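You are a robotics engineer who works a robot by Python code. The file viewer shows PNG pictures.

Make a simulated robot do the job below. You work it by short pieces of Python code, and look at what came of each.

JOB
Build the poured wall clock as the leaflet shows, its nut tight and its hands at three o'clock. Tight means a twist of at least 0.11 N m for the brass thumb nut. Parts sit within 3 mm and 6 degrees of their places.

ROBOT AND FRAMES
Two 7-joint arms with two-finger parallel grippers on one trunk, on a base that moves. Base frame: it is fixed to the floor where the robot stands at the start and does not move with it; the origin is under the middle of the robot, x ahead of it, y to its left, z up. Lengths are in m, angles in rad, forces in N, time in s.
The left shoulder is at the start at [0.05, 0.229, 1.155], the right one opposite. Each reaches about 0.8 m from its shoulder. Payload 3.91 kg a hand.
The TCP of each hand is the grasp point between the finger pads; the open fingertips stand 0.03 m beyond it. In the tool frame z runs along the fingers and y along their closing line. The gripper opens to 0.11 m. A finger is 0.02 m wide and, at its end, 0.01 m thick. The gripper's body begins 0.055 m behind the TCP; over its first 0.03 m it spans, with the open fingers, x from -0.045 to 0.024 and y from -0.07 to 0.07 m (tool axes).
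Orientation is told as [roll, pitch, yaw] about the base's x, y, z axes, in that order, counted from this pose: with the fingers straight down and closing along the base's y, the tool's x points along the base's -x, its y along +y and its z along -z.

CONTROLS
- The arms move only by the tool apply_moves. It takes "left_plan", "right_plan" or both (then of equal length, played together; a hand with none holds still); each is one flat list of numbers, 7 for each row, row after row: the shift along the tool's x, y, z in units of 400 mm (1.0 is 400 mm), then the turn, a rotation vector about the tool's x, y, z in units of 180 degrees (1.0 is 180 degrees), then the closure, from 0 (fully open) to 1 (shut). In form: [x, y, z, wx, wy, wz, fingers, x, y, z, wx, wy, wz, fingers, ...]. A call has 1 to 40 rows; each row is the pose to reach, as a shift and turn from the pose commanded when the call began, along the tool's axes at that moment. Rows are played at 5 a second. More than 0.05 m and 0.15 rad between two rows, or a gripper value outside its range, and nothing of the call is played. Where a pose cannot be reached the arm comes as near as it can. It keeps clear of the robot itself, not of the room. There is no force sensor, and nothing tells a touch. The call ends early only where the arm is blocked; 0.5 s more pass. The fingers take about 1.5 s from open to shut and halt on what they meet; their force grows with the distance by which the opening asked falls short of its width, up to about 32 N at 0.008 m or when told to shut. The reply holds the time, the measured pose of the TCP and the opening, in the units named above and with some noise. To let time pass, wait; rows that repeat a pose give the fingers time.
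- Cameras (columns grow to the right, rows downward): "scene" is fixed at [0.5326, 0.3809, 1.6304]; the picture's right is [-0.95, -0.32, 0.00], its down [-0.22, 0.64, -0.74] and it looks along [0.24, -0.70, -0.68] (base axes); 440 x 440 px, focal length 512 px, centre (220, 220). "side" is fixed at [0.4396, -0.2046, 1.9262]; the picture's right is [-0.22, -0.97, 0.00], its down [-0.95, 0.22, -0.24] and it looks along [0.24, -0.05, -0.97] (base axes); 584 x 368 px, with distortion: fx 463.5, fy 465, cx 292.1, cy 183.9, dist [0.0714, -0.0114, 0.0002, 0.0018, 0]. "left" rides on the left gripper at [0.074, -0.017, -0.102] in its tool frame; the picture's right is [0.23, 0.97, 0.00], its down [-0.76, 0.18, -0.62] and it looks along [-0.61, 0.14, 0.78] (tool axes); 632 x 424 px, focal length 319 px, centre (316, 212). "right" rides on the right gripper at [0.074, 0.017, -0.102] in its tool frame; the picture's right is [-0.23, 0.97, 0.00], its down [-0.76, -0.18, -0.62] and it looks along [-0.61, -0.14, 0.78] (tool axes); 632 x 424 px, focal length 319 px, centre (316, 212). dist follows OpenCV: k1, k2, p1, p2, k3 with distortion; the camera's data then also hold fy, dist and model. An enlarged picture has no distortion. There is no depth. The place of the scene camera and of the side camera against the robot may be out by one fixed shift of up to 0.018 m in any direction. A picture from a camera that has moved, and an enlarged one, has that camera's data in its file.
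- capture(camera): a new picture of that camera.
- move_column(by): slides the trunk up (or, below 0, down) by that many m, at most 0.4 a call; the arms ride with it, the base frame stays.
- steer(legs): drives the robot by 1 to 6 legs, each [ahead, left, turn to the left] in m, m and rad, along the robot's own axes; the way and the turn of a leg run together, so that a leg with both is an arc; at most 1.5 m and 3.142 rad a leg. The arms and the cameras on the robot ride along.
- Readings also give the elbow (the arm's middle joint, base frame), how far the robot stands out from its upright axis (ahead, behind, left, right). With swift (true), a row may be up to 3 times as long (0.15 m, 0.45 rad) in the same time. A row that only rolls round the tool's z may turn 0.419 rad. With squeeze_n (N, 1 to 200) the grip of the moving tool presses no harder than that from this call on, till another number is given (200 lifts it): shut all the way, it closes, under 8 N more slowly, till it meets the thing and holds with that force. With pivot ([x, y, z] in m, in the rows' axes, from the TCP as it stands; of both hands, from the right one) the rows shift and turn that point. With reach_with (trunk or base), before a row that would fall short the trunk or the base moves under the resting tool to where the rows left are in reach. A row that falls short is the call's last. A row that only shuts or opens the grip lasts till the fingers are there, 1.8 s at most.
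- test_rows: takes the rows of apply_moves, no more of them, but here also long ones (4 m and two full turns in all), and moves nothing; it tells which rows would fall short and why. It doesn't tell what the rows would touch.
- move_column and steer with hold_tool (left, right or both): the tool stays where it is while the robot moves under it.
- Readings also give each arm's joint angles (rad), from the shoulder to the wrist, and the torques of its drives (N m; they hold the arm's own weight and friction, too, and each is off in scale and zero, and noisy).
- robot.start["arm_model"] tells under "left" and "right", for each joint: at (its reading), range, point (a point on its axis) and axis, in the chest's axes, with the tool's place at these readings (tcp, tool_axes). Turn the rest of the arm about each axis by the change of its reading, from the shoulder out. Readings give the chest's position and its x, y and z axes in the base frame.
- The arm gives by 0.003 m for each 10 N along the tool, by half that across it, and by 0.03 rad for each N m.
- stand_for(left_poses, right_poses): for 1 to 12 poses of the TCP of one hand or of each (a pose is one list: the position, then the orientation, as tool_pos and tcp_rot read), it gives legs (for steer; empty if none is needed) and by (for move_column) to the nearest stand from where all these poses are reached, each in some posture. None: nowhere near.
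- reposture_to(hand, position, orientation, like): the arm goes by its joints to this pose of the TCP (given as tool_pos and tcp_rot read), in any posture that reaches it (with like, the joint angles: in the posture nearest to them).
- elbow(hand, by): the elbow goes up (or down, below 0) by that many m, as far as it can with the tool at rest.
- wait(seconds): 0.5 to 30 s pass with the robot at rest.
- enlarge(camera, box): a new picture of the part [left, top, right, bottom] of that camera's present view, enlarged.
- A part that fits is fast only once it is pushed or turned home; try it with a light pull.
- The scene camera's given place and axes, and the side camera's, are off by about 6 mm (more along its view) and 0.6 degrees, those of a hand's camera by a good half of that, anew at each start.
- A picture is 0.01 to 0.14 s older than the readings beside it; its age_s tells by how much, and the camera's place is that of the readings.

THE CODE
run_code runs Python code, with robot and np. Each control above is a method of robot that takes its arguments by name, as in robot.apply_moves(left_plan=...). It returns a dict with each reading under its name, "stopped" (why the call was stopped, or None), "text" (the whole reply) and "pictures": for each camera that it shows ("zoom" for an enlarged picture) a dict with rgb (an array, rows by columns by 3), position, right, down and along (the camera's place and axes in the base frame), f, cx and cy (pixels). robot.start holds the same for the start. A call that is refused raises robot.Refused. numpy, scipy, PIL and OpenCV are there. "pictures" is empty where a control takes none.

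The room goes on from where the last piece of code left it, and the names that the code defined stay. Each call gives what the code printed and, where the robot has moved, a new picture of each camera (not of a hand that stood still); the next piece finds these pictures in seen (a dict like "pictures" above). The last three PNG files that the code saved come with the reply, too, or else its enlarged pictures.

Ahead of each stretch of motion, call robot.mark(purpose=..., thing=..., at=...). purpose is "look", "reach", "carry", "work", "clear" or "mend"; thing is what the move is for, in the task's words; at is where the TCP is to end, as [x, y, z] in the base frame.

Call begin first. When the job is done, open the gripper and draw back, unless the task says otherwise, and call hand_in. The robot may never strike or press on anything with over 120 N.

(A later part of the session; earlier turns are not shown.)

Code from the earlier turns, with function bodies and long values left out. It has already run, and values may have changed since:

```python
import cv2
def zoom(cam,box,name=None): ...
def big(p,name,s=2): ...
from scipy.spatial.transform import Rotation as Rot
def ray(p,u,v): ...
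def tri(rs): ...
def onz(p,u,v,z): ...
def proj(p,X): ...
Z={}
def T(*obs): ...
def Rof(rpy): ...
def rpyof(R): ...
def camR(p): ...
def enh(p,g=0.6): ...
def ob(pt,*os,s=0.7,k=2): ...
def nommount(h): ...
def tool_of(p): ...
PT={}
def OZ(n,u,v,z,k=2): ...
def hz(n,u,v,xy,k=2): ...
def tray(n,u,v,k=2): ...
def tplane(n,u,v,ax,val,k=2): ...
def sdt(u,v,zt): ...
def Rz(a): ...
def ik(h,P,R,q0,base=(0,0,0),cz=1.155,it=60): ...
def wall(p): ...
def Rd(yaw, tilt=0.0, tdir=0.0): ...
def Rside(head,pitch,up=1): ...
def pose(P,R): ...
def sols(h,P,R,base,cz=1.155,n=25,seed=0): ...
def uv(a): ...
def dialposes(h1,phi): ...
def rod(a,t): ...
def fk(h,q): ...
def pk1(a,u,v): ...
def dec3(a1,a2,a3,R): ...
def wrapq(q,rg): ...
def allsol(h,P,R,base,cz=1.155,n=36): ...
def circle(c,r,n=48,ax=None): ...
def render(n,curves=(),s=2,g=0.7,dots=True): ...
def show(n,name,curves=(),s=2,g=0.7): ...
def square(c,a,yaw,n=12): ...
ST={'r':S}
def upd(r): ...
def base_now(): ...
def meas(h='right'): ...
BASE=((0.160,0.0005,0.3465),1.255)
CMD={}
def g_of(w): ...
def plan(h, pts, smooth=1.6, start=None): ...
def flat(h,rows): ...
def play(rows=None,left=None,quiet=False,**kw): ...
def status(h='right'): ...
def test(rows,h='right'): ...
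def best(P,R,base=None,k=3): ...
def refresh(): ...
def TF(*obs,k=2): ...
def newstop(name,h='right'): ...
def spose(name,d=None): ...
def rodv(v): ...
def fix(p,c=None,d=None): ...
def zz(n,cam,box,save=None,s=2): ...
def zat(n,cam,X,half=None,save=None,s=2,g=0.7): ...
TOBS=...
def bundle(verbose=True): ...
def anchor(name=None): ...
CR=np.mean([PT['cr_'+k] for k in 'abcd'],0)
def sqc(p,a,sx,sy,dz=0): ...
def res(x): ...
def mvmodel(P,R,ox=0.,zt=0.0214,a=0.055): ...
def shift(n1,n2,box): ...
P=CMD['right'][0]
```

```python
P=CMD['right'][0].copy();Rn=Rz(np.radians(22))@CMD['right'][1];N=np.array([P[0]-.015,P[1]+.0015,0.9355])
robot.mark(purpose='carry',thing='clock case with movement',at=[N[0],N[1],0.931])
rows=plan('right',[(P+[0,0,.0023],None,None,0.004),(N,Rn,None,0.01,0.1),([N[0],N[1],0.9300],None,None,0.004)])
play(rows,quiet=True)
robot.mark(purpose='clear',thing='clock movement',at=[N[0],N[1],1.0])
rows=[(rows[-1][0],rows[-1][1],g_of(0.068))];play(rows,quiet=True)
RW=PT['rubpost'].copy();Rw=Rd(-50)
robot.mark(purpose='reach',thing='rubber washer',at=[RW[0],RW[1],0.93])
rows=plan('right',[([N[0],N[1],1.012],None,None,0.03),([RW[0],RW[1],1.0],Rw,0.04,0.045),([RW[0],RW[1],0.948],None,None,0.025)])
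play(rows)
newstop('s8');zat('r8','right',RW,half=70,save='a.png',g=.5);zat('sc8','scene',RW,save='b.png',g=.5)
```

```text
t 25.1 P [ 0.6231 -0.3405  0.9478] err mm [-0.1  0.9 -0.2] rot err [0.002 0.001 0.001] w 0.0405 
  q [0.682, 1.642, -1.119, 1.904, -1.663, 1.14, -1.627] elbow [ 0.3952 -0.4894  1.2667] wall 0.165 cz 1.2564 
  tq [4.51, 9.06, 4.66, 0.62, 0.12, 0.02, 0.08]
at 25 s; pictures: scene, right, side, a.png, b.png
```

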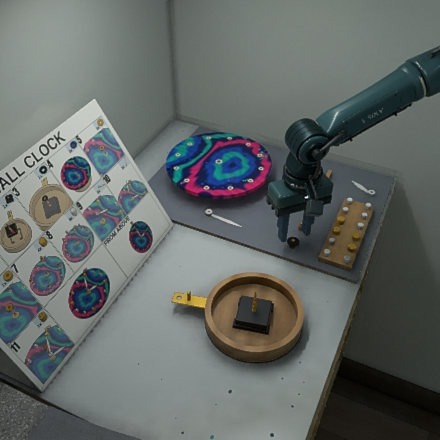

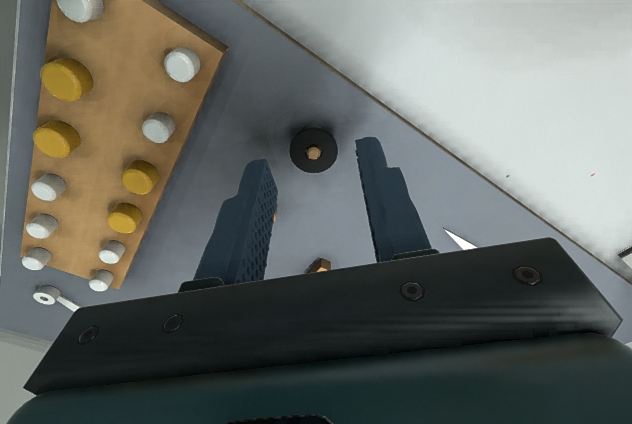

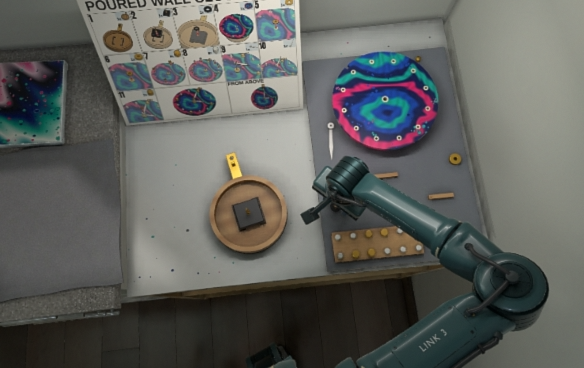

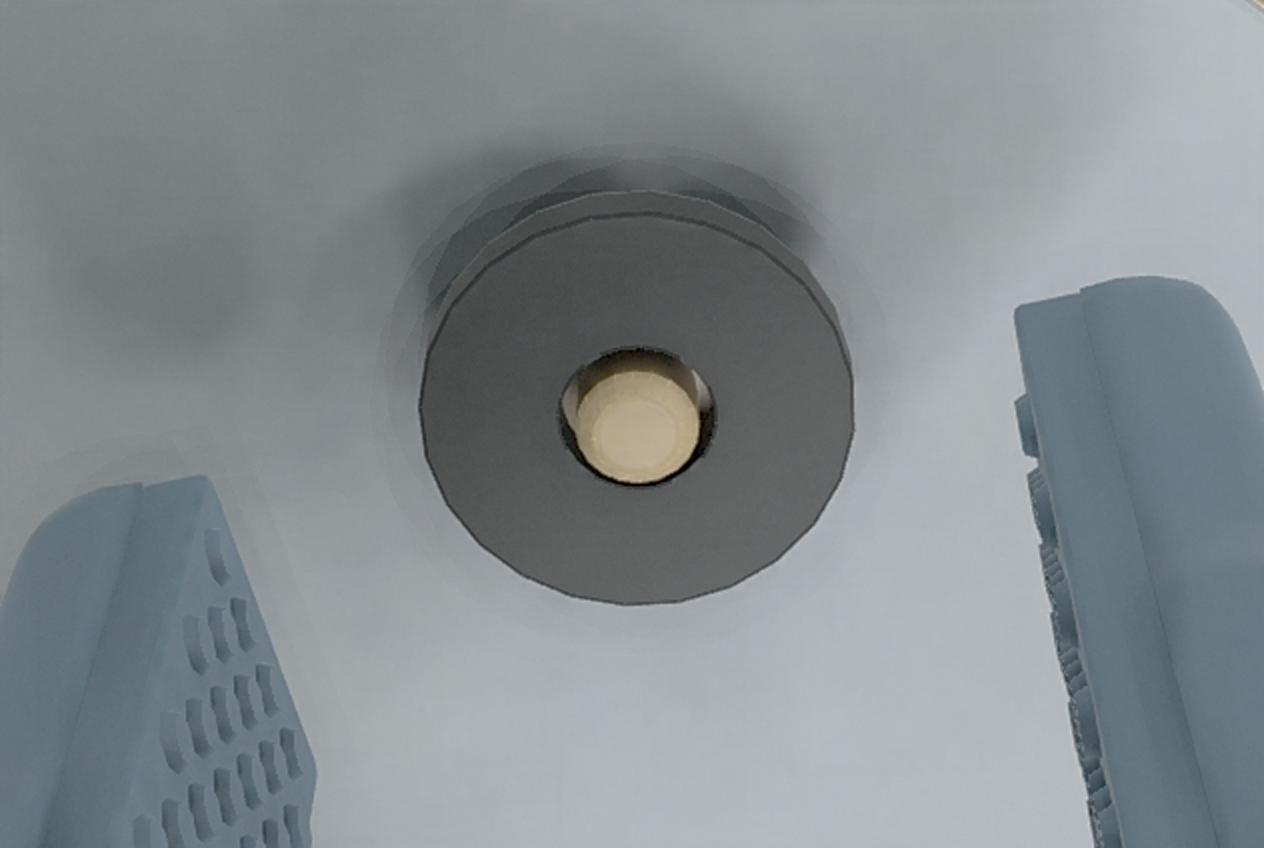

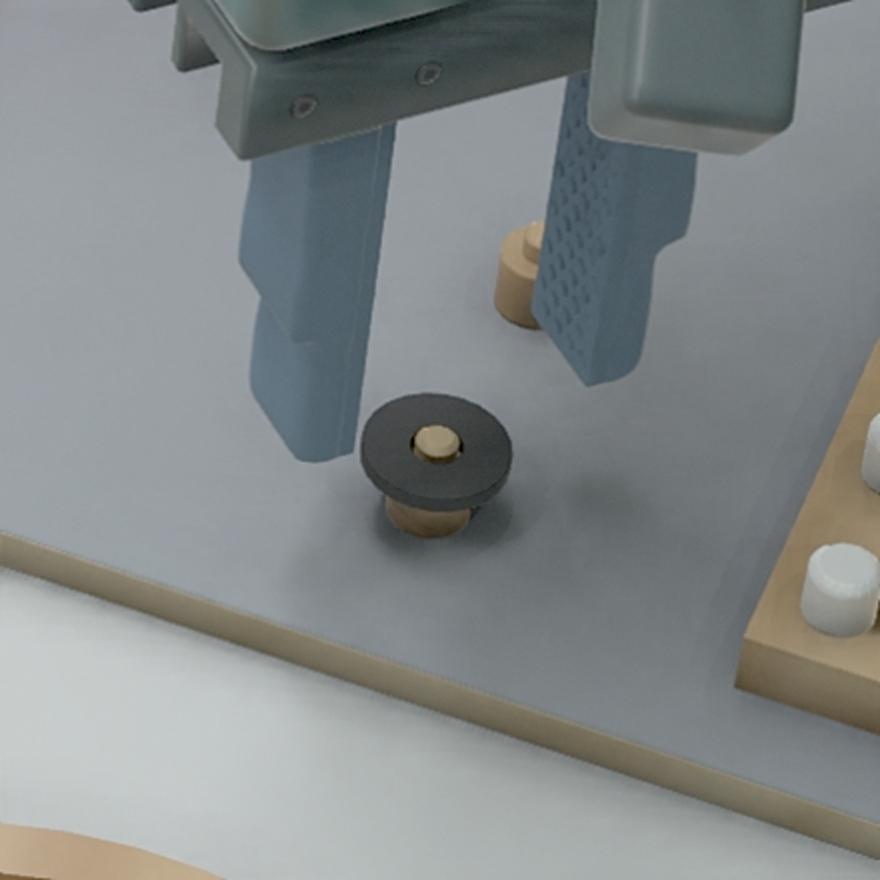

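```python
w=0.0403/2+.0005
TOBS+=[('r8','s8',(.01,-w,.03),206/2,474/2,2),('r8','s8',(-.01,-w,.03),320/2,775/2,2),('r8','s8',(.01,w,.03),1013/2,305/2,2),
       ('sc8','s8',(-.01,-w,.03),532/2,310/2,1),('sc8','s8',(.01,-w,.03),587/2,388/2,1),('sc8','s8',(.01,w,.03),354/2,455/2,1)]
ob('rubpost',('r8',638,436),s=1.5);ob('rubpost',('sc8',437,437),s=.7);ob('rubw',('r8',637,416),('sc8',437,446),s=1)
zz('r8f','right',[0,0,632,424]);zz('r8b','right',[420,120,632,262],'c.png')
C2=np.array([.648,-.147,.925])
zat('sc9','scene',C2+[.03,0,0],half=62,save='a.png',g=.6);zat('sd9','side',C2+[.03,0,0],half=70,save='b.png',g=.6)
```

```text
at 25 s; pictures: c.png, a.png, b.png
```

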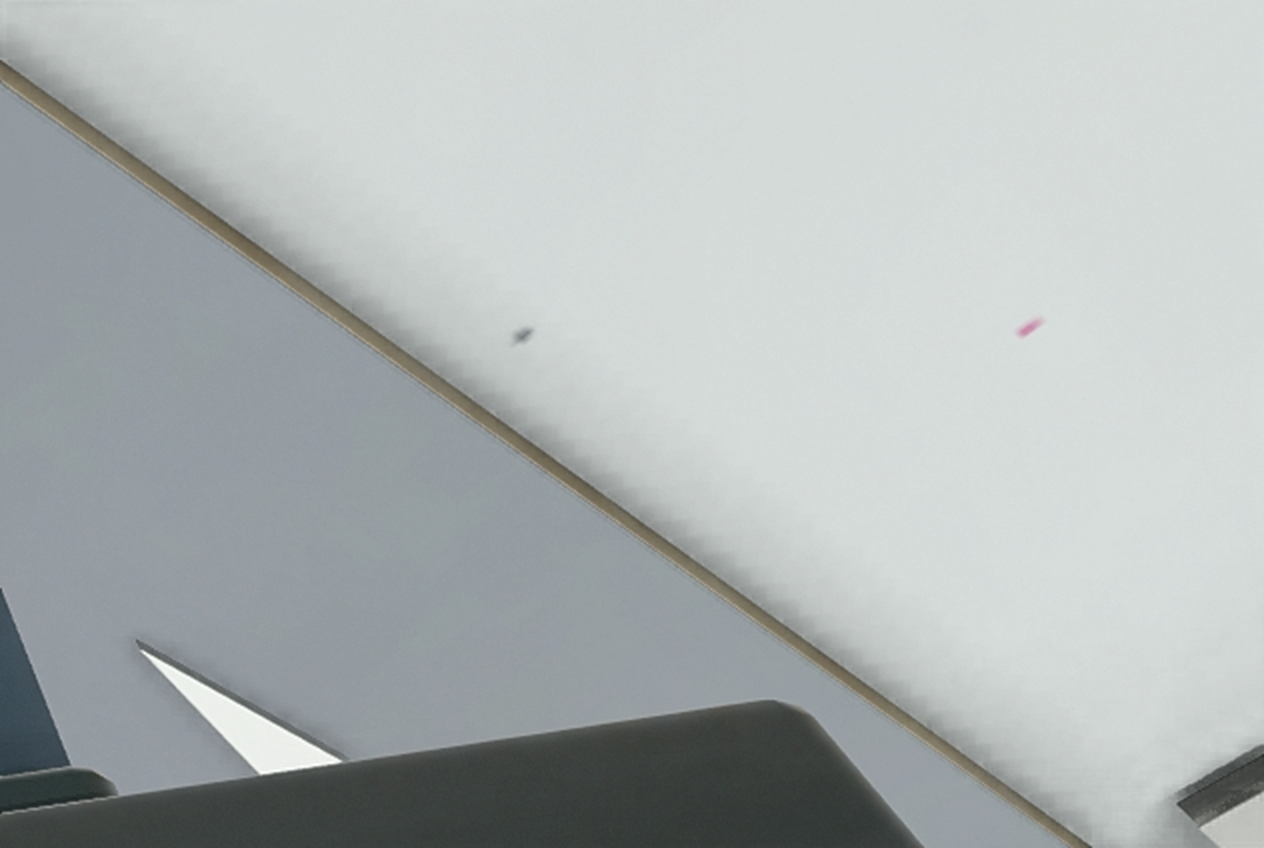

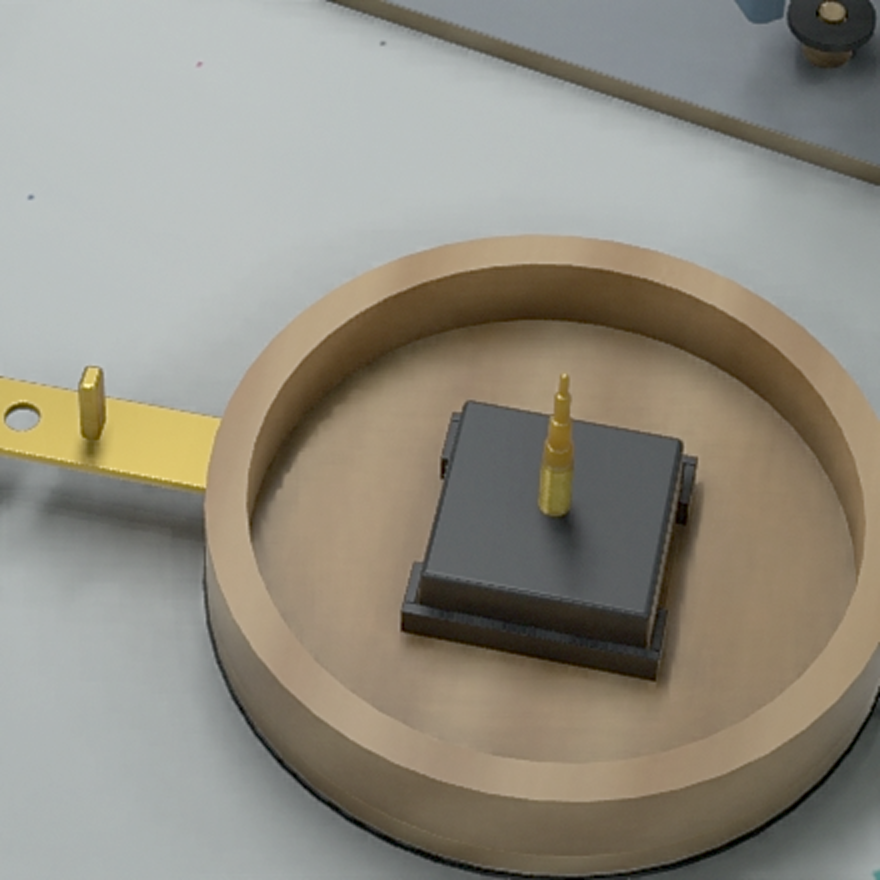

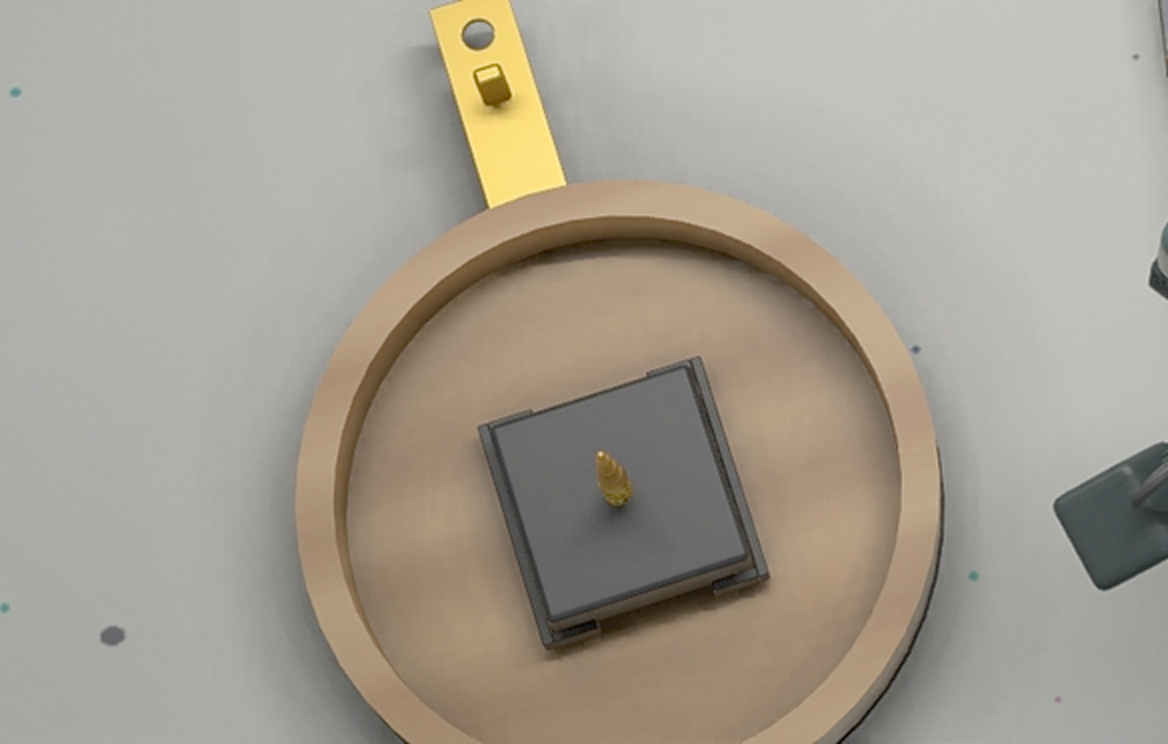

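```python
ob('tab_20',('r8b',523,336),('sc9',382,43),('sd9',1135,57),('sd_case',958,159),s=.6)
ob('tab_21',('r8b',1030,327),('sc9',199,64),('sd_case',866,57),s=.6)
ob('tab_22',('sc9',30,197),('sd_case',690,27),s=.5)
ob('mintip',('r8b',139,647),s=1.5)
ob('spin2',('sc9',565,375),('sd9',601,455),s=.5);ob('lug2',('sc9',93,372),('sd9',488,73),s=.6);ob('hole2',('sc9',22,415),('sd9',478,34),s=.6)
bundle()
for n in ['tab_0','spin2','lug2','hole2','rubpost','rubw','dial0_12','dial0_0']: print(n,PT[n])
P,R=spose('s8');print(P,R.T@(PT['rubw']-P))
sp=PT['spin2'];print(hz('sc9',555,504,sp[:2]),np.degrees(np.arctan2(*(PT['lug2']-sp)[1::-1])),np.linalg.norm((PT['lug2']-sp)[:2]))
print([OZ('r8',*p,PT['rubw'][2]) for p in [(421,410),(854,410),(560,416),(716,416)]])
e=OZ('sc8',437,498,PT['rubw'][2]);print(e,hz('sc8',436,509,e[:2]))
```

```text
l0 0.53; l1 0.31; r0 0.48; r1 0.13; r1a 0.67; r1b 0.22; r8 0.03; r8b 0.27; sc1 0.23; sc8 0.25; sc9 0.22; sc_case 0.2; sc_dial 0.39; sc_parts 0.55; sc_tab 0.36; sd9 0.25; sd_case 0.24; sd_dial 0.55; sd_parts 0.39; sd_tab 0.4; 
fingers [ 0.2 -0.   0.1 -0.8 -0.4  0.7 -0.  -0.2 -0.4  1.4 -1.9 -0.   0.2  1.3  0.1 -0.4 -0.8 -0.8  0.3  1.4 -0.7 -0.4 -1.8 -0.  -1.3  0.3  0.2 -1.1  0.9 -2.   0.9
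  0.4 -1.9 -0.8 -1.7 -0.2 -0.5  0.6  1.8 -0.8]
{'scene': array([ 0.0026,  0.0086,  0.0012, -0.0024, -0.0003, -0.0032]), 'side': array([-0.0003,  0.0053,  0.0081,  0.0082, -0.0045, -0.0097]), 'left': array([ 0.001 , -0.0011,  0.0008,  0.002 ,  0.001 , -0.0017]), 'right': array([ 0.0003, -0.0021, -0.001 , -0.0038,  0.0039, -0.0035])}
{'s0left': array([ 0.0004,  0.0002,  0.0003, -0.0001,  0.    ,  0.0003]), 's0right': array([ 0.0003, -0.    , -0.0003,  0.0001,  0.0002, -0.0001]), 's1': array([-0.0004, -0.0005, -0.    , -0.0005,  0.0002,  0.0003]), 's8': array([-0.0003,  0.0003,  0.0001,  0.0001, -0.0001, -0.0002])}
tab_0 [ 0.5521 -0.093   0.8796]
spin2 [ 0.648  -0.1487  0.9585]
lug2 [ 0.7633 -0.137   0.9271]
hole2 [ 0.7823 -0.1349  0.9051]
rubpost [ 0.6233 -0.3415  0.9051]
rubw [ 0.6231 -0.3412  0.9035]
dial0_12 [ 0.8363 -0.5061  0.9323]
dial0_0 [ 0.9177 -0.4517  0.9323]
[ 0.6234 -0.3409  0.9488] [-0.     -0.0005  0.0453]
[ 0.648  -0.1487  0.9094] 5.797104949098554 0.11591178693923264
[array([ 0.612 , -0.3464,  0.9035]), array([ 0.6339, -0.3352,  0.9035]), array([ 0.6192, -0.3432,  0.9035]), array([ 0.6271, -0.3391,  0.9035])]
[ 0.6204 -0.3295  0.9035] [ 0.6203 -0.3295  0.9009]
at 25 s; pictures: none, as the robot has not moved
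```

```python
anchor('s8');RW=PT['rubw'];SP=PT['spin2'].copy()
rows=plan('right',[([RW[0],RW[1],0.9298],None,0.034,0.012)]);rows+=[(rows[-1][0],rows[-1][1],1.0)]
play(rows,squeeze_n=8)
if 0.02<ST['r']['right_grip_width']<0.027:
    robot.mark(purpose='carry',thing='rubber washer',at=[SP[0],SP[1],0.940])
    play(plan('right',[([RW[0],RW[1],0.945],None,None,0.012),([RW[0],RW[1]+.02,1.005],None,None,0.035),([SP[0],SP[1],1.005],None,None,0.045),([SP[0],SP[1],0.9905],None,None,0.015)]))
newstop('s10');zat('r10','right',SP,half=70,save='a.png',g=.5);zat('sc10','scene',SP,save='b.png',g=.5)
```

```text
t 27.4 P [ 0.6233 -0.3417  0.9293] err mm [ 0.2 -0.5 -0.5] rot err [ 0.003 -0.001  0.001] w 0.0244 
  q [0.654, 1.616, -1.141, 1.88, -1.691, 1.094, -1.623] elbow [ 0.3965 -0.4896  1.2586] wall 0.165 cz 1.2564 
  tq [4.28, 9.4, 4.33, 0.68, 0.16, -0.07, 0.05]
t 29.8 P [ 0.6481 -0.1481  0.9896] err mm [ 0.1  0.6 -0.9] rot err [0.002 0.001 0.001] w 0.0241 
  q [0.944, 1.117, -1.056, 1.96, -1.834, 1.611, -1.154] elbow [ 0.4999 -0.4128  1.1711] wall 0.253 cz 1.2532 
  tq [8.33, 5.32, 4.77, 1.9, 0.1, -0.13, 0.0]
at 30 s; pictures: scene, right, side, a.png, b.png
```

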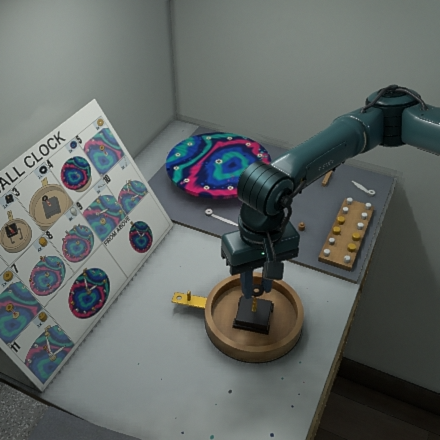

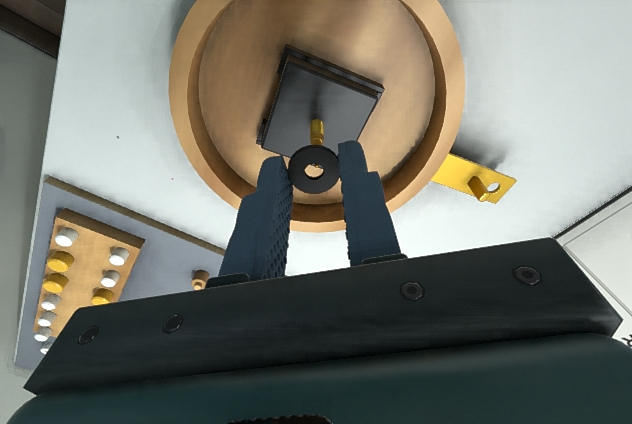

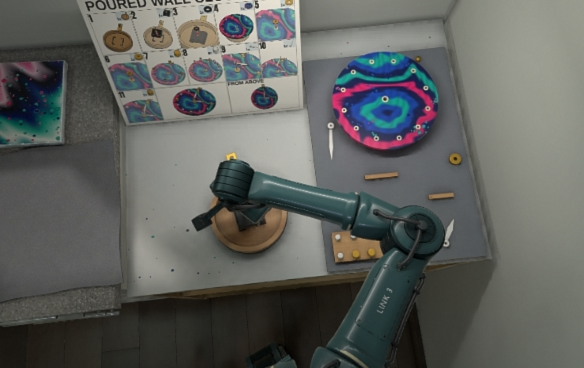

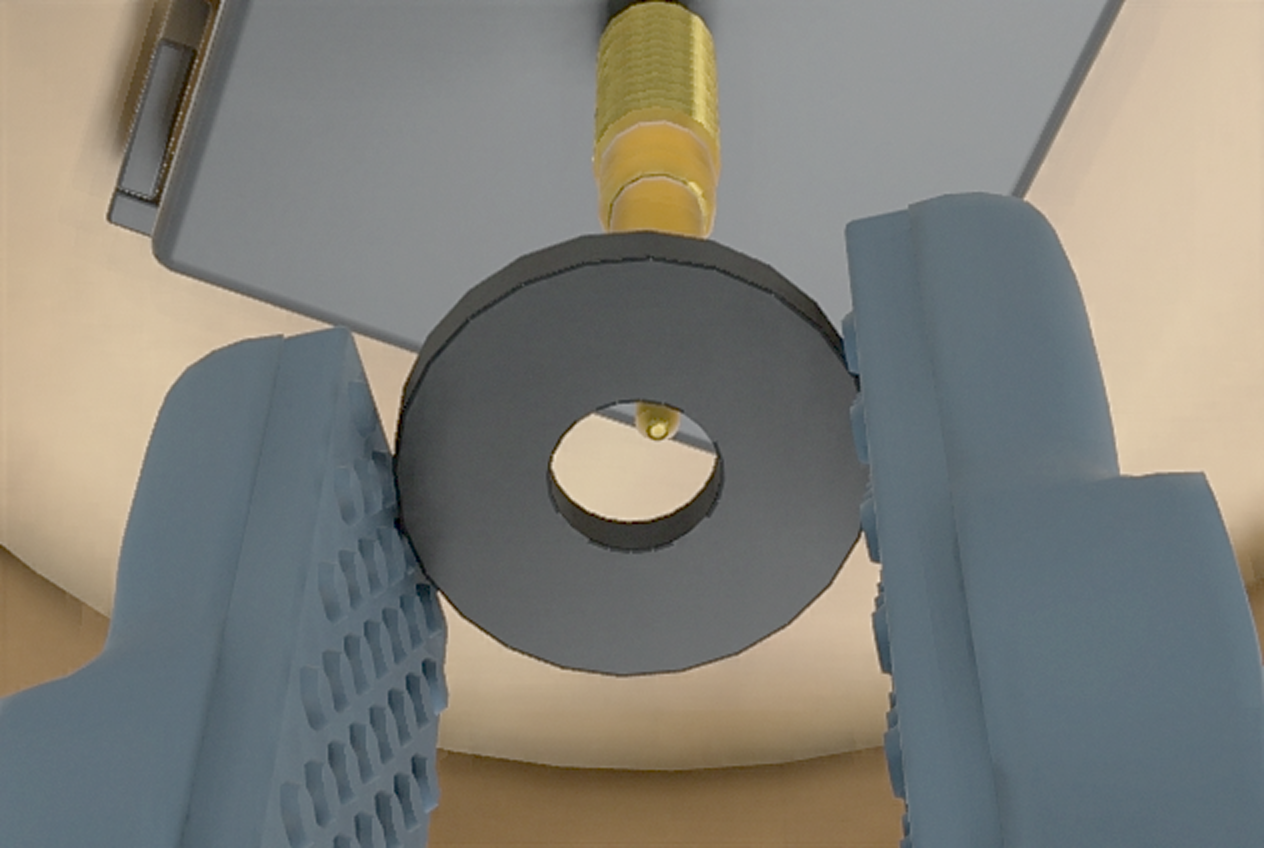

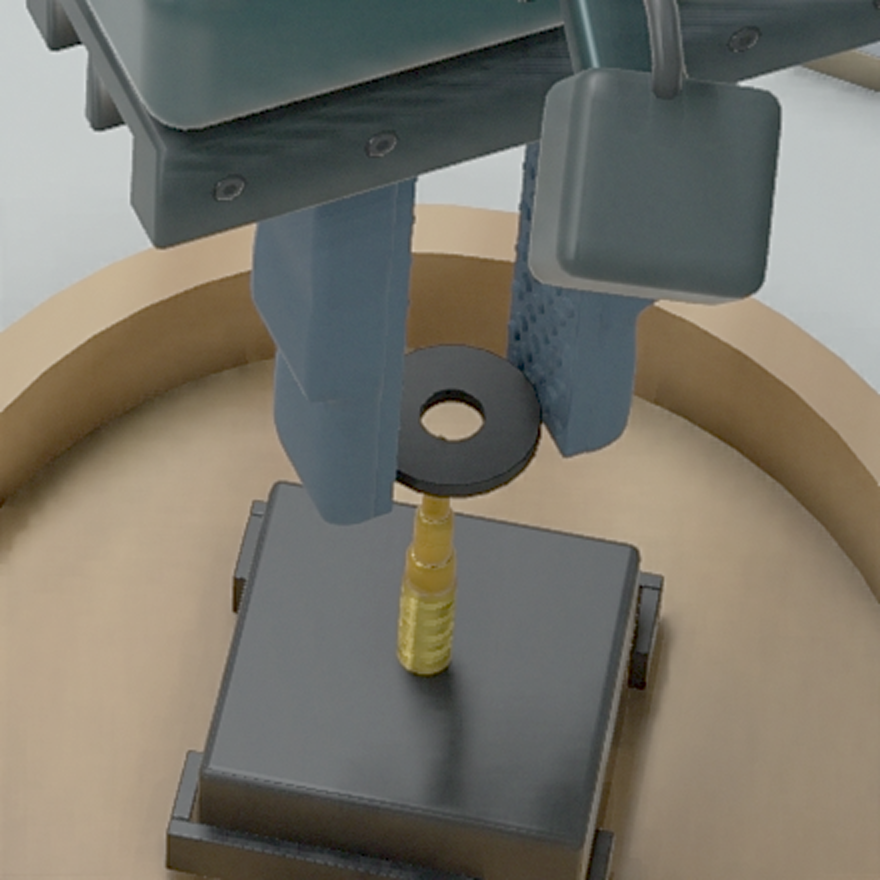

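```python
def tray(n,u,v,k=2):
    q=fix(Z[n]);P,R=spose(Z[n]['stop']);o,d=ray(q,u/k,v/k);return R.T@(o-P),R.T@d
P,R=spose('s10');wt=tplane('r10',636,476,2,0.0263);tip=OZ('r10',657,426,0.9582);print(wt,P+R@wt,tip,SP,P)
print('scene',OZ('sc10',452,415,(P+R@wt)[2]))
d=tip-(P+R@wt);print(d)
c=CMD['right'][0];T1=c+[d[0],d[1],0]
play(plan('right',[(T1-[0,0,.006],None,None,0.008),([T1[0],T1[1],0.9565],None,None,0.012)]))
newstop('s11');zat('r11','right',[SP[0],SP[1],.93],half=70,save='a.png',g=.5);zat('sc11','scene',[SP[0],SP[1],.93],save='b.png',g=.5)
```

```text
[-0.0002  0.      0.0263] [ 0.6483 -0.149   0.9632] [ 0.6492 -0.1485  0.9582] [ 0.648  -0.1487  0.9585] [ 0.6481 -0.1489  0.9895]
scene [ 0.6469 -0.1493  0.9632]
[ 0.001   0.0005 -0.005 ]
t 31.1 P [ 0.6487 -0.1488  0.957 ] err mm [-0.3 -0.6  0.5] rot err [ 0.003 -0.001  0.001] w 0.0241 
  q [0.888, 1.101, -1.087, 1.922, -1.892, 1.536, -1.171] elbow [ 0.4925 -0.4062  1.1633] wall 0.259 cz 1.2532 
  tq [8.27, 4.74, 4.56, 1.88, 0.08, -0.12, 0.05]
at 31 s; pictures: scene, right, side, a.png, b.png
```

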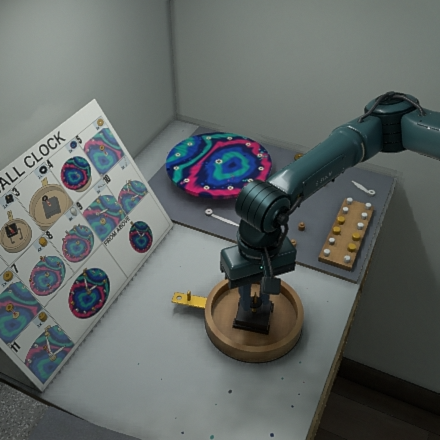

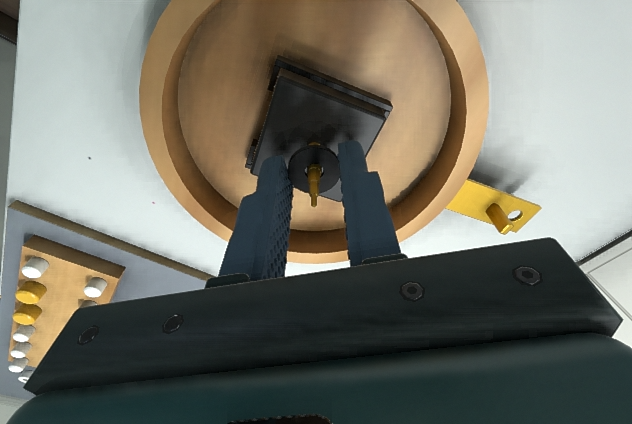

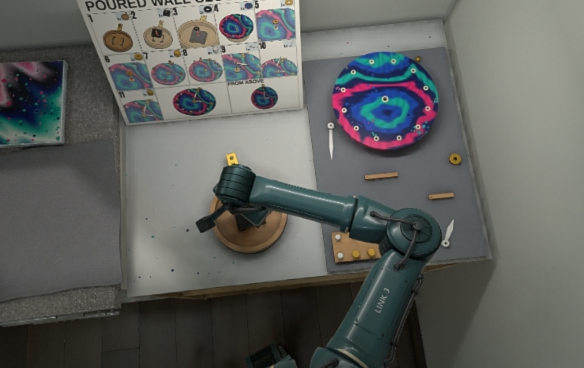

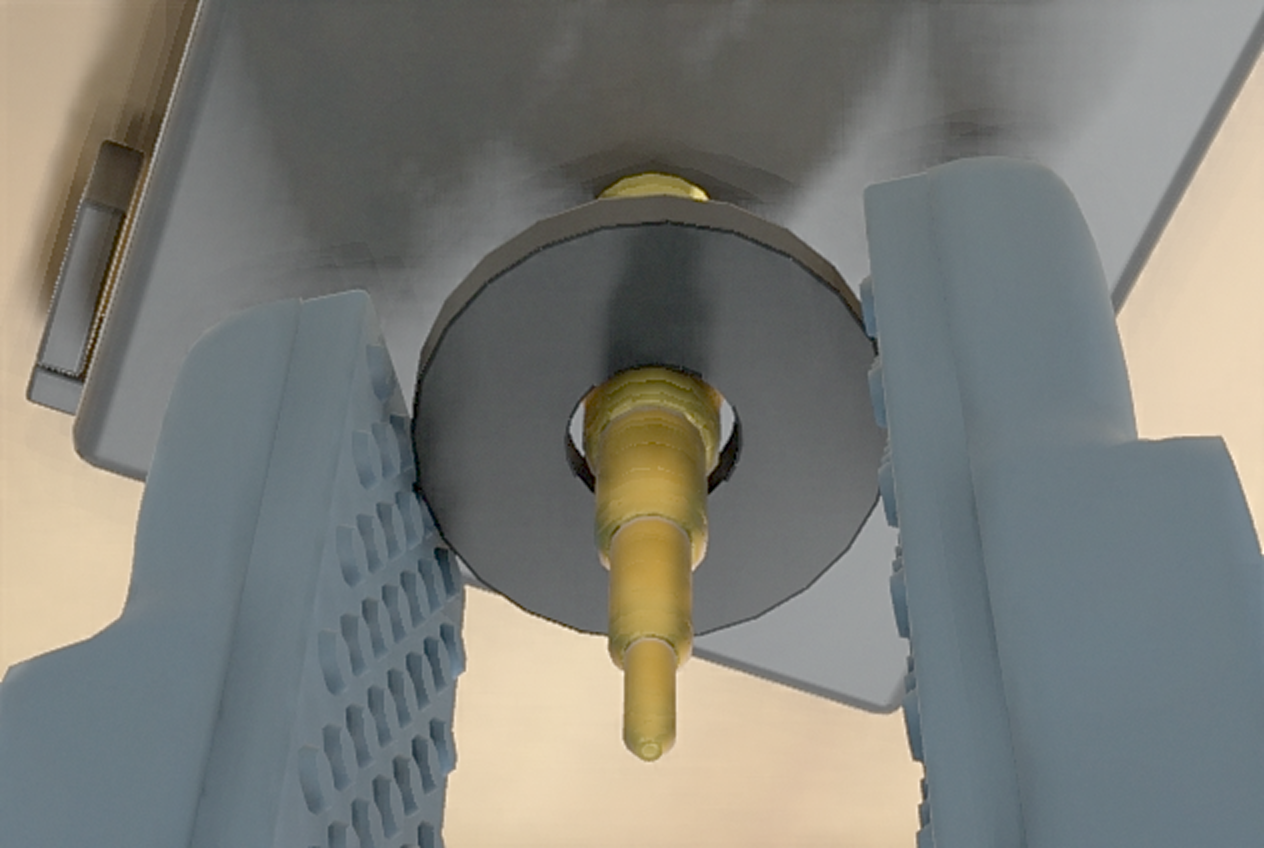

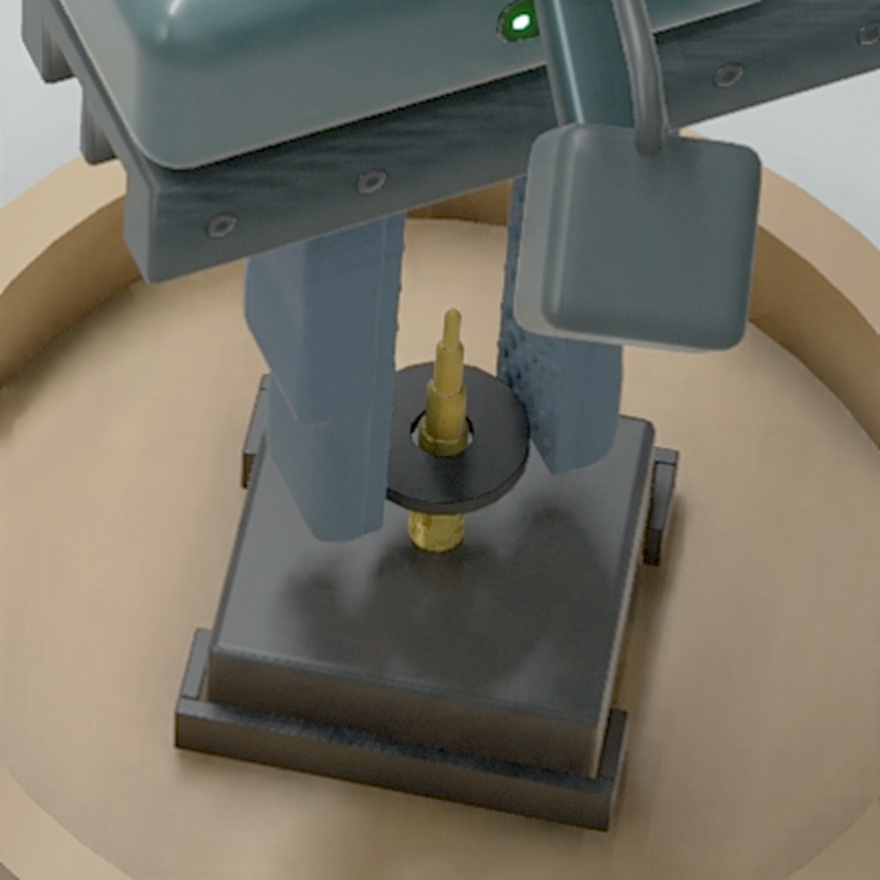

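```python
c=CMD['right'][0]
rows=plan('right',[([c[0],c[1],0.9402],None,None,0.006)]);rows+=[(rows[-1][0],rows[-1][1],g_of(0.036))]
play(rows)
newstop('s12');zat('r12','right',[SP[0],SP[1],.915],half=70,save='a.png',g=.5)
D0=PT['dial0_12'].copy();a12=np.degrees(np.arctan2(*(PT['dial0_0']-PT['dial0_6'])[1::-1]));c12=5.8
def dialposes(h1,phi):
    Ra=Rside(h1,7.5);Pa=D0+0.12*uv(phi);Pa[2]=0.9485
    Rb=Rside(h1-a12+c12,-2);Pb=SP+0.12*uv(phi-a12+c12);Pb[2]=0.9165
    return (Pa,Ra),(Pb,Rb)
(Pa,Ra),(Pb,Rb)=dialposes(8,188)
def lst(P,R,base,cz,n=24):
    s=allsol('right',P,R,base,cz,n);s=[o for o in s if o[1][4]<0]
    for o in sorted(s,key=lambda o:o[2][2]): print('   ',round(o[0],2),np.round(o[1],1),np.round(o[2],2))
print('pick');lst(Pa,Ra,*BASE)
for b,cz in [(BASE[0],1.255),((0.0,0.05,0.35),1.255),((0.0,0.1,0.2),1.155)]:
    print('place',b,cz);lst(Pb,Rb,b,cz)
```

```text
t 32.5 P [ 0.6489 -0.1488  0.9397] err mm [-0.1 -0.6 -0.5] rot err [ 0.003 -0.001  0.001] w 0.0363 
  q [0.862, 1.089, -1.103, 1.902, -1.918, 1.503, -1.176] elbow [ 0.4952 -0.4068  1.1572] wall 0.259 cz 1.2532 
  tq [9.25, 5.16, 4.76, 2.37, 0.2, 0.01, 0.08]
pick
    0.02 [-0.   0.4  1.2  1.3 -1.6  1.  -3. ] [ 0.34 -0.32  0.97]
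    0.01 [-0.2  0.4  1.   1.3 -1.4  0.9 -3. ] [ 0.31 -0.35  0.98]
    0.1 [ 0.8  0.4  2.   1.3 -2.6  1.7  2.9] [ 0.51 -0.26  1.05]
    0.19 [-0.6  0.8  0.6  1.3 -0.4  0.5  2.8] [ 0.26 -0.44  1.06]
    0.05 [ 2.6  2.4 -2.5  1.3 -0.4  0.5  2.8] [ 0.26 -0.44  1.06]
    0.02 [ 0.9  0.5  2.1  1.3 -2.8  1.7  2.8] [ 0.54 -0.27  1.09]
    0.35 [-0.8  1.   0.4  1.3 -2.5 -0.5 -1. ] [ 0.29 -0.48  1.13]
    0.15 [ 1.2  0.7  2.4  1.3 -0.2 -1.7 -0.7] [ 0.56 -0.31  1.16]
    0.25 [-0.9  1.2  0.3  1.3 -2.1 -0.6 -1.2] [ 0.31 -0.5   1.17]
    0.03 [ 1.3  0.8  2.5  1.3 -0.4 -1.7 -0.9] [ 0.55 -0.34  1.19]
    0.14 [-1.   1.3  0.2  1.3 -1.9 -0.8 -1.3] [ 0.34 -0.5   1.2 ]
    0.06 [-1.1  1.5  0.   1.3 -1.6 -0.9 -1.3] [ 0.38 -0.49  1.22]
place (0.16, 0.0005, 0.3465) 1.255
    0.02 [-0.5  0.2 -0.6  1.9 -1.8 -1.3 -3. ] [ 0.18 -0.28  0.97]
    0.01 [-0.2  0.5 -1.   1.9 -1.5 -1.7 -3. ] [ 0.3  -0.33  0.97]
    0.08 [-0.6 -0.  -0.4  1.9 -1.9 -1.1 -2.9] [ 0.14 -0.24  0.98]
    0.05 [ 0.1  0.6 -1.2  1.9 -1.3 -1.9 -3. ] [ 0.36 -0.33  0.99]
    0.19 [-0.6 -0.2 -0.2  1.9 -2.1 -0.9 -2.8] [ 0.11 -0.19  1.  ]
place (0.0, 0.05, 0.35) 1.255
    0.07 [-0.2 -0.2  0.1  1.7 -1.9 -0.6 -2.9] [ 0.07 -0.1   0.95]
    0.0 [-0.2 -0.4  0.3  1.7 -2.3 -0.4 -2.7] [ 0.06 -0.05  0.97]
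    0.06 [-0.   0.5 -0.6  1.7 -1.2 -1.3 -2.9] [ 0.19 -0.28  0.98]
    0.14 [ 0.2  0.7 -0.9  1.7 -1.1 -1.5 -2.9] [ 0.24 -0.3   1.01]
    0.25 [ 0.4  0.8 -1.2  1.7 -0.9 -1.7 -2.8] [ 0.28 -0.3   1.04]
    0.17 [ 0.7  0.8 -1.6  1.7 -0.7 -1.8 -2.6] [ 0.33 -0.3   1.07]
    0.05 [ 0.9  0.8 -2.   1.7 -0.5 -2.  -2.4] [ 0.37 -0.27  1.11]
place (0.0, 0.1, 0.2) 1.155
    0.3 [-0.1 -0.  -0.   2.  -1.2 -0.6  2.7] [ 0.07 -0.11  0.85]
    0.19 [-0.1  0.2 -0.2  2.  -1.2 -0.8  2.8] [ 0.09 -0.17  0.85]
    0.17 [-0.1 -0.2  0.1  2.  -1.3 -0.4  2.6] [ 0.06 -0.05  0.85]
    0.08 [-0.   0.4 -0.4  2.  -1.1 -1.   2.9] [ 0.12 -0.23  0.87]
    0.03 [ 0.5  0.9 -1.2  2.  -0.8 -1.6 -3. ] [ 0.25 -0.32  0.97]
    0.2 [ 0.9  0.9 -1.6  2.  -0.6 -1.7 -2.8] [ 0.29 -0.31  1.02]
    0.15 [ 1.2  0.9 -2.   2.  -0.5 -1.9 -2.6] [ 0.33 -0.3   1.07]
    0.07 [ 1.4  0.8 -2.3  2.  -0.3 -1.9 -2.4] [ 0.36 -0.27  1.11]
at 33 s; pictures: scene, right, side, a.png
```

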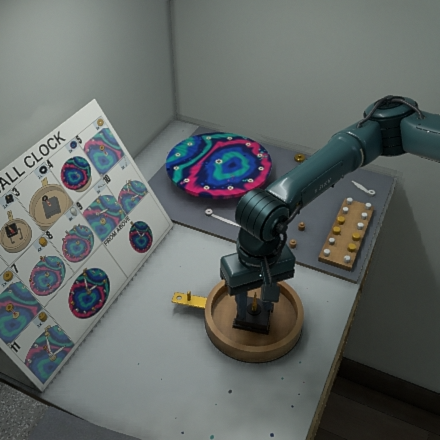

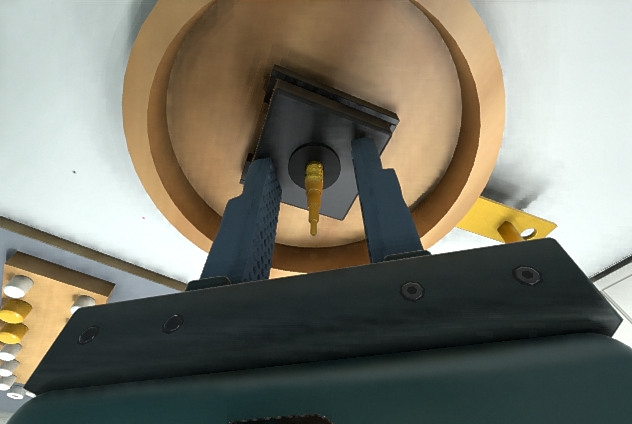

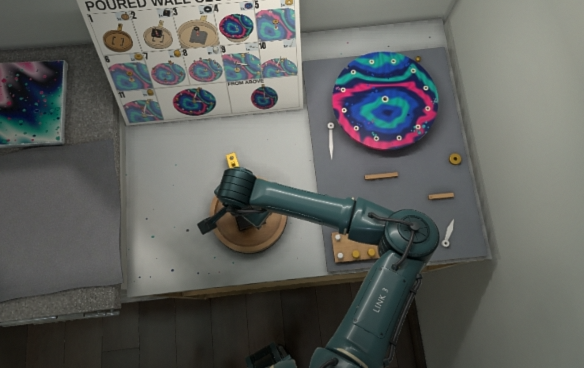

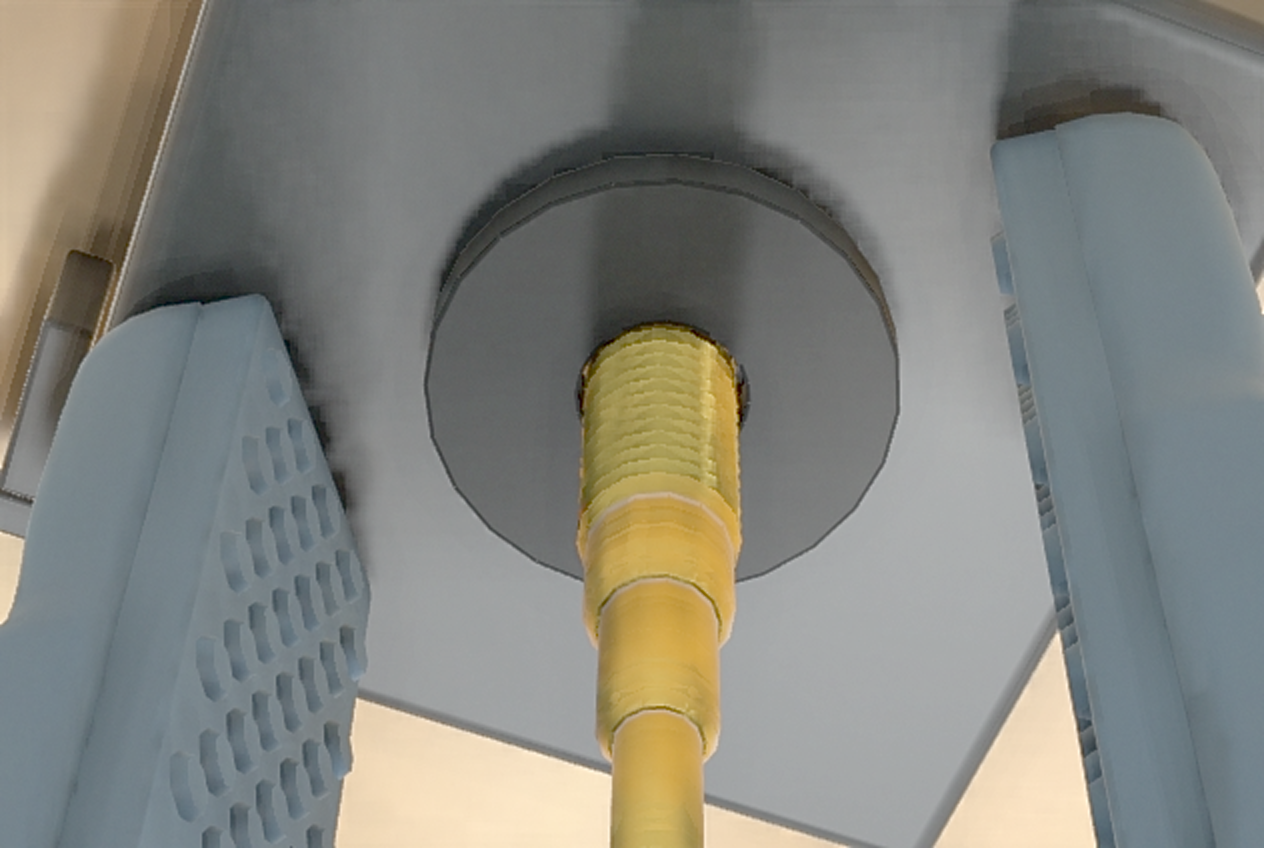

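```python
def dialposes(h1,phi,up=-1):
    Ra=Rside(h1,7.5,up);Pa=D0+0.12*uv(phi);Pa[2]=0.9485
    Rb=Rside(h1-a12+c12,-2,up);Pb=SP+0.12*uv(phi-a12+c12);Pb[2]=0.9165
    return (Pa,Ra),(Pb,Rb)
(Pa,Ra),(Pb,Rb)=dialposes(8,188)
def lst(P,R,base,cz,n=36):
    s=allsol('right',P,R,base,cz,n);s=[o for o in s if o[1][4]<0 and abs(o[1][6])<2]
    for o in sorted(s,key=lambda o:o[2][1]): print('   ',round(o[0],2),np.round(o[1],2),np.round(o[2],2))
Pre=Pa-0.065*Ra[:,2]+[0,0,0.0]
print('pre',Pre);lst(Pre,Ra,*BASE)
print('pick');lst(Pa,Ra,*BASE)
print('place');lst(Pb,Rb,*BASE)
c=CMD['right'][0]
rows=plan('right',[([c[0],c[1],1.015],None,None,0.03),([.64,-.35,1.04],Rot.from_matrix([Rw,Ra]).mean().as_matrix(),0.058,0.045),(Pre+[0,0,.05],Ra,None,0.045),(Pre,None,None,.03),(Pa,None,None,.03)])
print(len(rows));test(rows)
rows2=rows+plan('right',[(Pa+[0,0,.06],None,None,.05),(Pb+[0,0,.07],Rb,None,.05),(Pb,None,None,.05)],start=rows[-1]);test(rows2)
```

```text
pre [ 0.6537 -0.5318  0.957 ]
    0.06 [ 1.32  1.75 -2.5   1.43 -1.63 -1.05  1.77] [ 0.34 -0.5   1.25]
    0.53 [ 0.71  1.68 -2.04  1.43 -1.5  -1.17  1.77] [ 0.37 -0.5   1.26]
    0.72 [-0.38  1.68 -1.08  1.43 -1.37 -1.28  1.79] [ 0.4  -0.48  1.27]
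    0.21 [ 2.76  1.46  2.06  1.43 -1.37 -1.28  1.79] [ 0.4  -0.48  1.27]
    0.18 [-0.97  1.76 -0.63  1.43 -1.25 -1.39  1.82] [ 0.43 -0.47  1.27]
    0.06 [ 2.17  1.39  2.51  1.43 -1.25 -1.39  1.82] [ 0.43 -0.47  1.27]
    0.3 [-0.85  0.72  0.71  1.43 -0.1   0.5  -0.52] [ 0.21 -0.45  1.1 ]
    0.14 [ 2.29  2.42 -2.43  1.43 -0.1   0.5  -0.52] [ 0.21 -0.45  1.1 ]
    0.4 [-0.75  0.64  0.78  1.43 -0.43  0.53 -0.29] [ 0.21 -0.43  1.07]
    0.06 [ 2.39  2.5  -2.36  1.43 -0.43  0.53 -0.29] [ 0.21 -0.43  1.07]
    0.5 [-0.65  0.56  0.86  1.43 -0.71  0.59 -0.11] [ 0.21 -0.41  1.04]
    0.6 [-0.55  0.49  0.94  1.43 -0.95  0.68  0.03] [ 0.22 -0.39  1.02]
    0.71 [-0.44  0.43  1.03  1.43 -1.15  0.78  0.11] [ 0.23 -0.37  1.  ]
    0.78 [-0.34  0.38  1.12  1.43 -1.31  0.89  0.16] [ 0.25 -0.35  0.99]
    0.74 [-0.23  0.33  1.22  1.43 -1.46  1.    0.19] [ 0.27 -0.33  0.97]
    0.7 [-0.11  0.3   1.31  1.43 -1.59  1.12  0.2 ] [ 0.3  -0.31  0.97]
    0.68 [ 0.    0.28  1.42  1.43 -1.72  1.23  0.19] [ 0.32 -0.29  0.96]
    0.02 [ 0.9   0.49  2.2   1.43 -2.84  1.92 -0.38] [ 0.53 -0.28  1.08]
    0.66 [ 0.12  0.27  1.52  1.43 -1.84  1.35  0.16] [ 0.35 -0.28  0.96]
    0.13 [ 0.8   0.43  2.11  1.43 -2.67  1.88 -0.26] [ 0.51 -0.27  1.06]
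    0.55 [ 0.24  0.27  1.62  1.43 -1.97  1.46  0.12] [ 0.38 -0.27  0.97]
    0.19 [ 0.69  0.38  2.02  1.43 -2.52  1.82 -0.16] [ 0.49 -0.26  1.03]
    0.45 [ 0.35  0.28  1.72  1.43 -2.09  1.56  0.07] [ 0.41 -0.26  0.98]
    0.26 [ 0.58  0.33  1.92  1.43 -2.37  1.74 -0.07] [ 0.47 -0.26  1.01]
    0.35 [ 0.47  0.3   1.82  1.43 -2.23  1.66  0.01] [ 0.44 -0.26  0.99]
pick
    0.14 [-1.01  1.33  0.15  1.28 -1.85 -0.78  1.84] [ 0.34 -0.5   1.2 ]
    0.21 [-0.94  1.23  0.23  1.28 -2.04 -0.68  1.9 ] [ 0.32 -0.5   1.18]
    0.08 [-1.07  1.43  0.07  1.28 -1.69 -0.88  1.82] [ 0.36 -0.5   1.22]
    0.28 [-0.87  1.13  0.31  1.28 -2.25 -0.59  2.  ] [ 0.3  -0.49  1.16]
    0.08 [-1.07  1.53 -0.07  1.28 -1.55 -0.99  1.81] [ 0.39 -0.49  1.23]
    0.51 [-0.64  0.85  0.54  1.28 -0.04  0.45 -0.56] [ 0.27 -0.46  1.09]
    0.59 [-0.56  0.76  0.62  1.28 -0.39  0.48 -0.33] [ 0.27 -0.44  1.06]
    0.05 [ 2.58  2.38 -2.52  1.28 -0.39  0.48 -0.33] [ 0.27 -0.44  1.06]
    0.67 [-0.48  0.68  0.71  1.28 -0.69  0.53 -0.14] [ 0.27 -0.42  1.04]
    0.11 [ 2.66  2.46 -2.43  1.28 -0.69  0.53 -0.14] [ 0.27 -0.42  1.04]
    0.76 [-0.39  0.61  0.8   1.28 -0.94  0.61 -0.01] [ 0.27 -0.4   1.02]
    0.03 [ 2.75  2.53 -2.34  1.28 -0.94  0.61 -0.01] [ 0.27 -0.4   1.02]
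    0.85 [-0.3   0.54  0.89  1.28 -1.15  0.7   0.08] [ 0.28 -0.38  1.  ]
    0.88 [-0.2   0.48  0.98  1.28 -1.33  0.8   0.13] [ 0.3  -0.36  0.99]
    0.83 [-0.11  0.42  1.08  1.28 -1.48  0.9   0.16] [ 0.32 -0.34  0.98]
    0.78 [-0.01  0.38  1.18  1.28 -1.62  1.01  0.16] [ 0.34 -0.32  0.97]
    0.75 [ 0.1   0.35  1.29  1.28 -1.75  1.11  0.14] [ 0.36 -0.3   0.97]
    0.73 [ 0.2   0.32  1.4   1.28 -1.88  1.22  0.12] [ 0.38 -0.29  0.97]
    0.69 [ 0.31  0.31  1.5   1.28 -2.01  1.32  0.08] [ 0.41 -0.27  0.98]
    0.02 [ 0.94  0.46  2.13  1.28 -2.84  1.73 -0.39] [ 0.54 -0.27  1.09]
    0.6 [ 0.42  0.31  1.61  1.28 -2.14  1.41  0.02] [ 0.43 -0.27  0.99]
    0.17 [ 0.84  0.41  2.03  1.28 -2.69  1.69 -0.29] [ 0.52 -0.26  1.06]
    0.51 [ 0.53  0.32  1.72  1.28 -2.27  1.49 -0.04] [ 0.46 -0.26  1.  ]
    0.32 [ 0.74  0.37  1.93  1.28 -2.54  1.64 -0.19] [ 0.5  -0.26  1.04]
    0.44 [ 0.63  0.34  1.83  1.28 -2.4   1.57 -0.11] [ 0.48 -0.26  1.02]
place
    0.07 [ 0.06  0.58 -1.24  1.91 -1.3  -1.94  0.19] [ 0.36 -0.33  0.99]
    0.21 [-0.09  0.52 -1.06  1.91 -1.41 -1.8   0.16] [ 0.32 -0.33  0.98]
    0.35 [-0.22  0.44 -0.9   1.91 -1.51 -1.65  0.14] [ 0.28 -0.33  0.97]
    0.5 [-0.33  0.34 -0.75  1.91 -1.6  -1.51  0.14] [ 0.24 -0.31  0.97]
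    0.6 [-0.43  0.24 -0.62  1.91 -1.7  -1.36  0.15] [ 0.2  -0.29  0.97]
    0.52 [-0.5   0.12 -0.5   1.91 -1.81 -1.22  0.18] [ 0.17 -0.27  0.98]
    0.39 [-0.56 -0.01 -0.39  1.91 -1.93 -1.08  0.22] [ 0.14 -0.24  0.98]
    0.26 [-0.61 -0.14 -0.29  1.91 -2.06 -0.95  0.29] [ 0.12 -0.21  0.99]
    0.12 [-0.65 -0.28 -0.2   1.91 -2.22 -0.83  0.39] [ 0.1  -0.17  1.01]
29
right hand would fall short: row 15, 16, 17, 18, 19, 20, 21, 22, 23, 24, 25, 26, 27, 28, 29 (row 15: joint 5 at its end (1 is at the shoulder); short by 0.006 m and 0.035 rad; another posture of the arm reaches the last pose; with reach_with the robot looks for a place from which the rows are in reach)
right hand would fall short: row 8, 9, 10, 11, 12, 13, 14, 15, 16, 17, 18, 19, 20, 21, 22 (row 8: joint 5 at its end (1 is at the shoulder); short by 0.024 m and 0.157 rad; another posture of the arm reaches the last pose; with reach_with the robot looks for a place from which the rows are in reach)
at 33 s; pictures: scene, side
```

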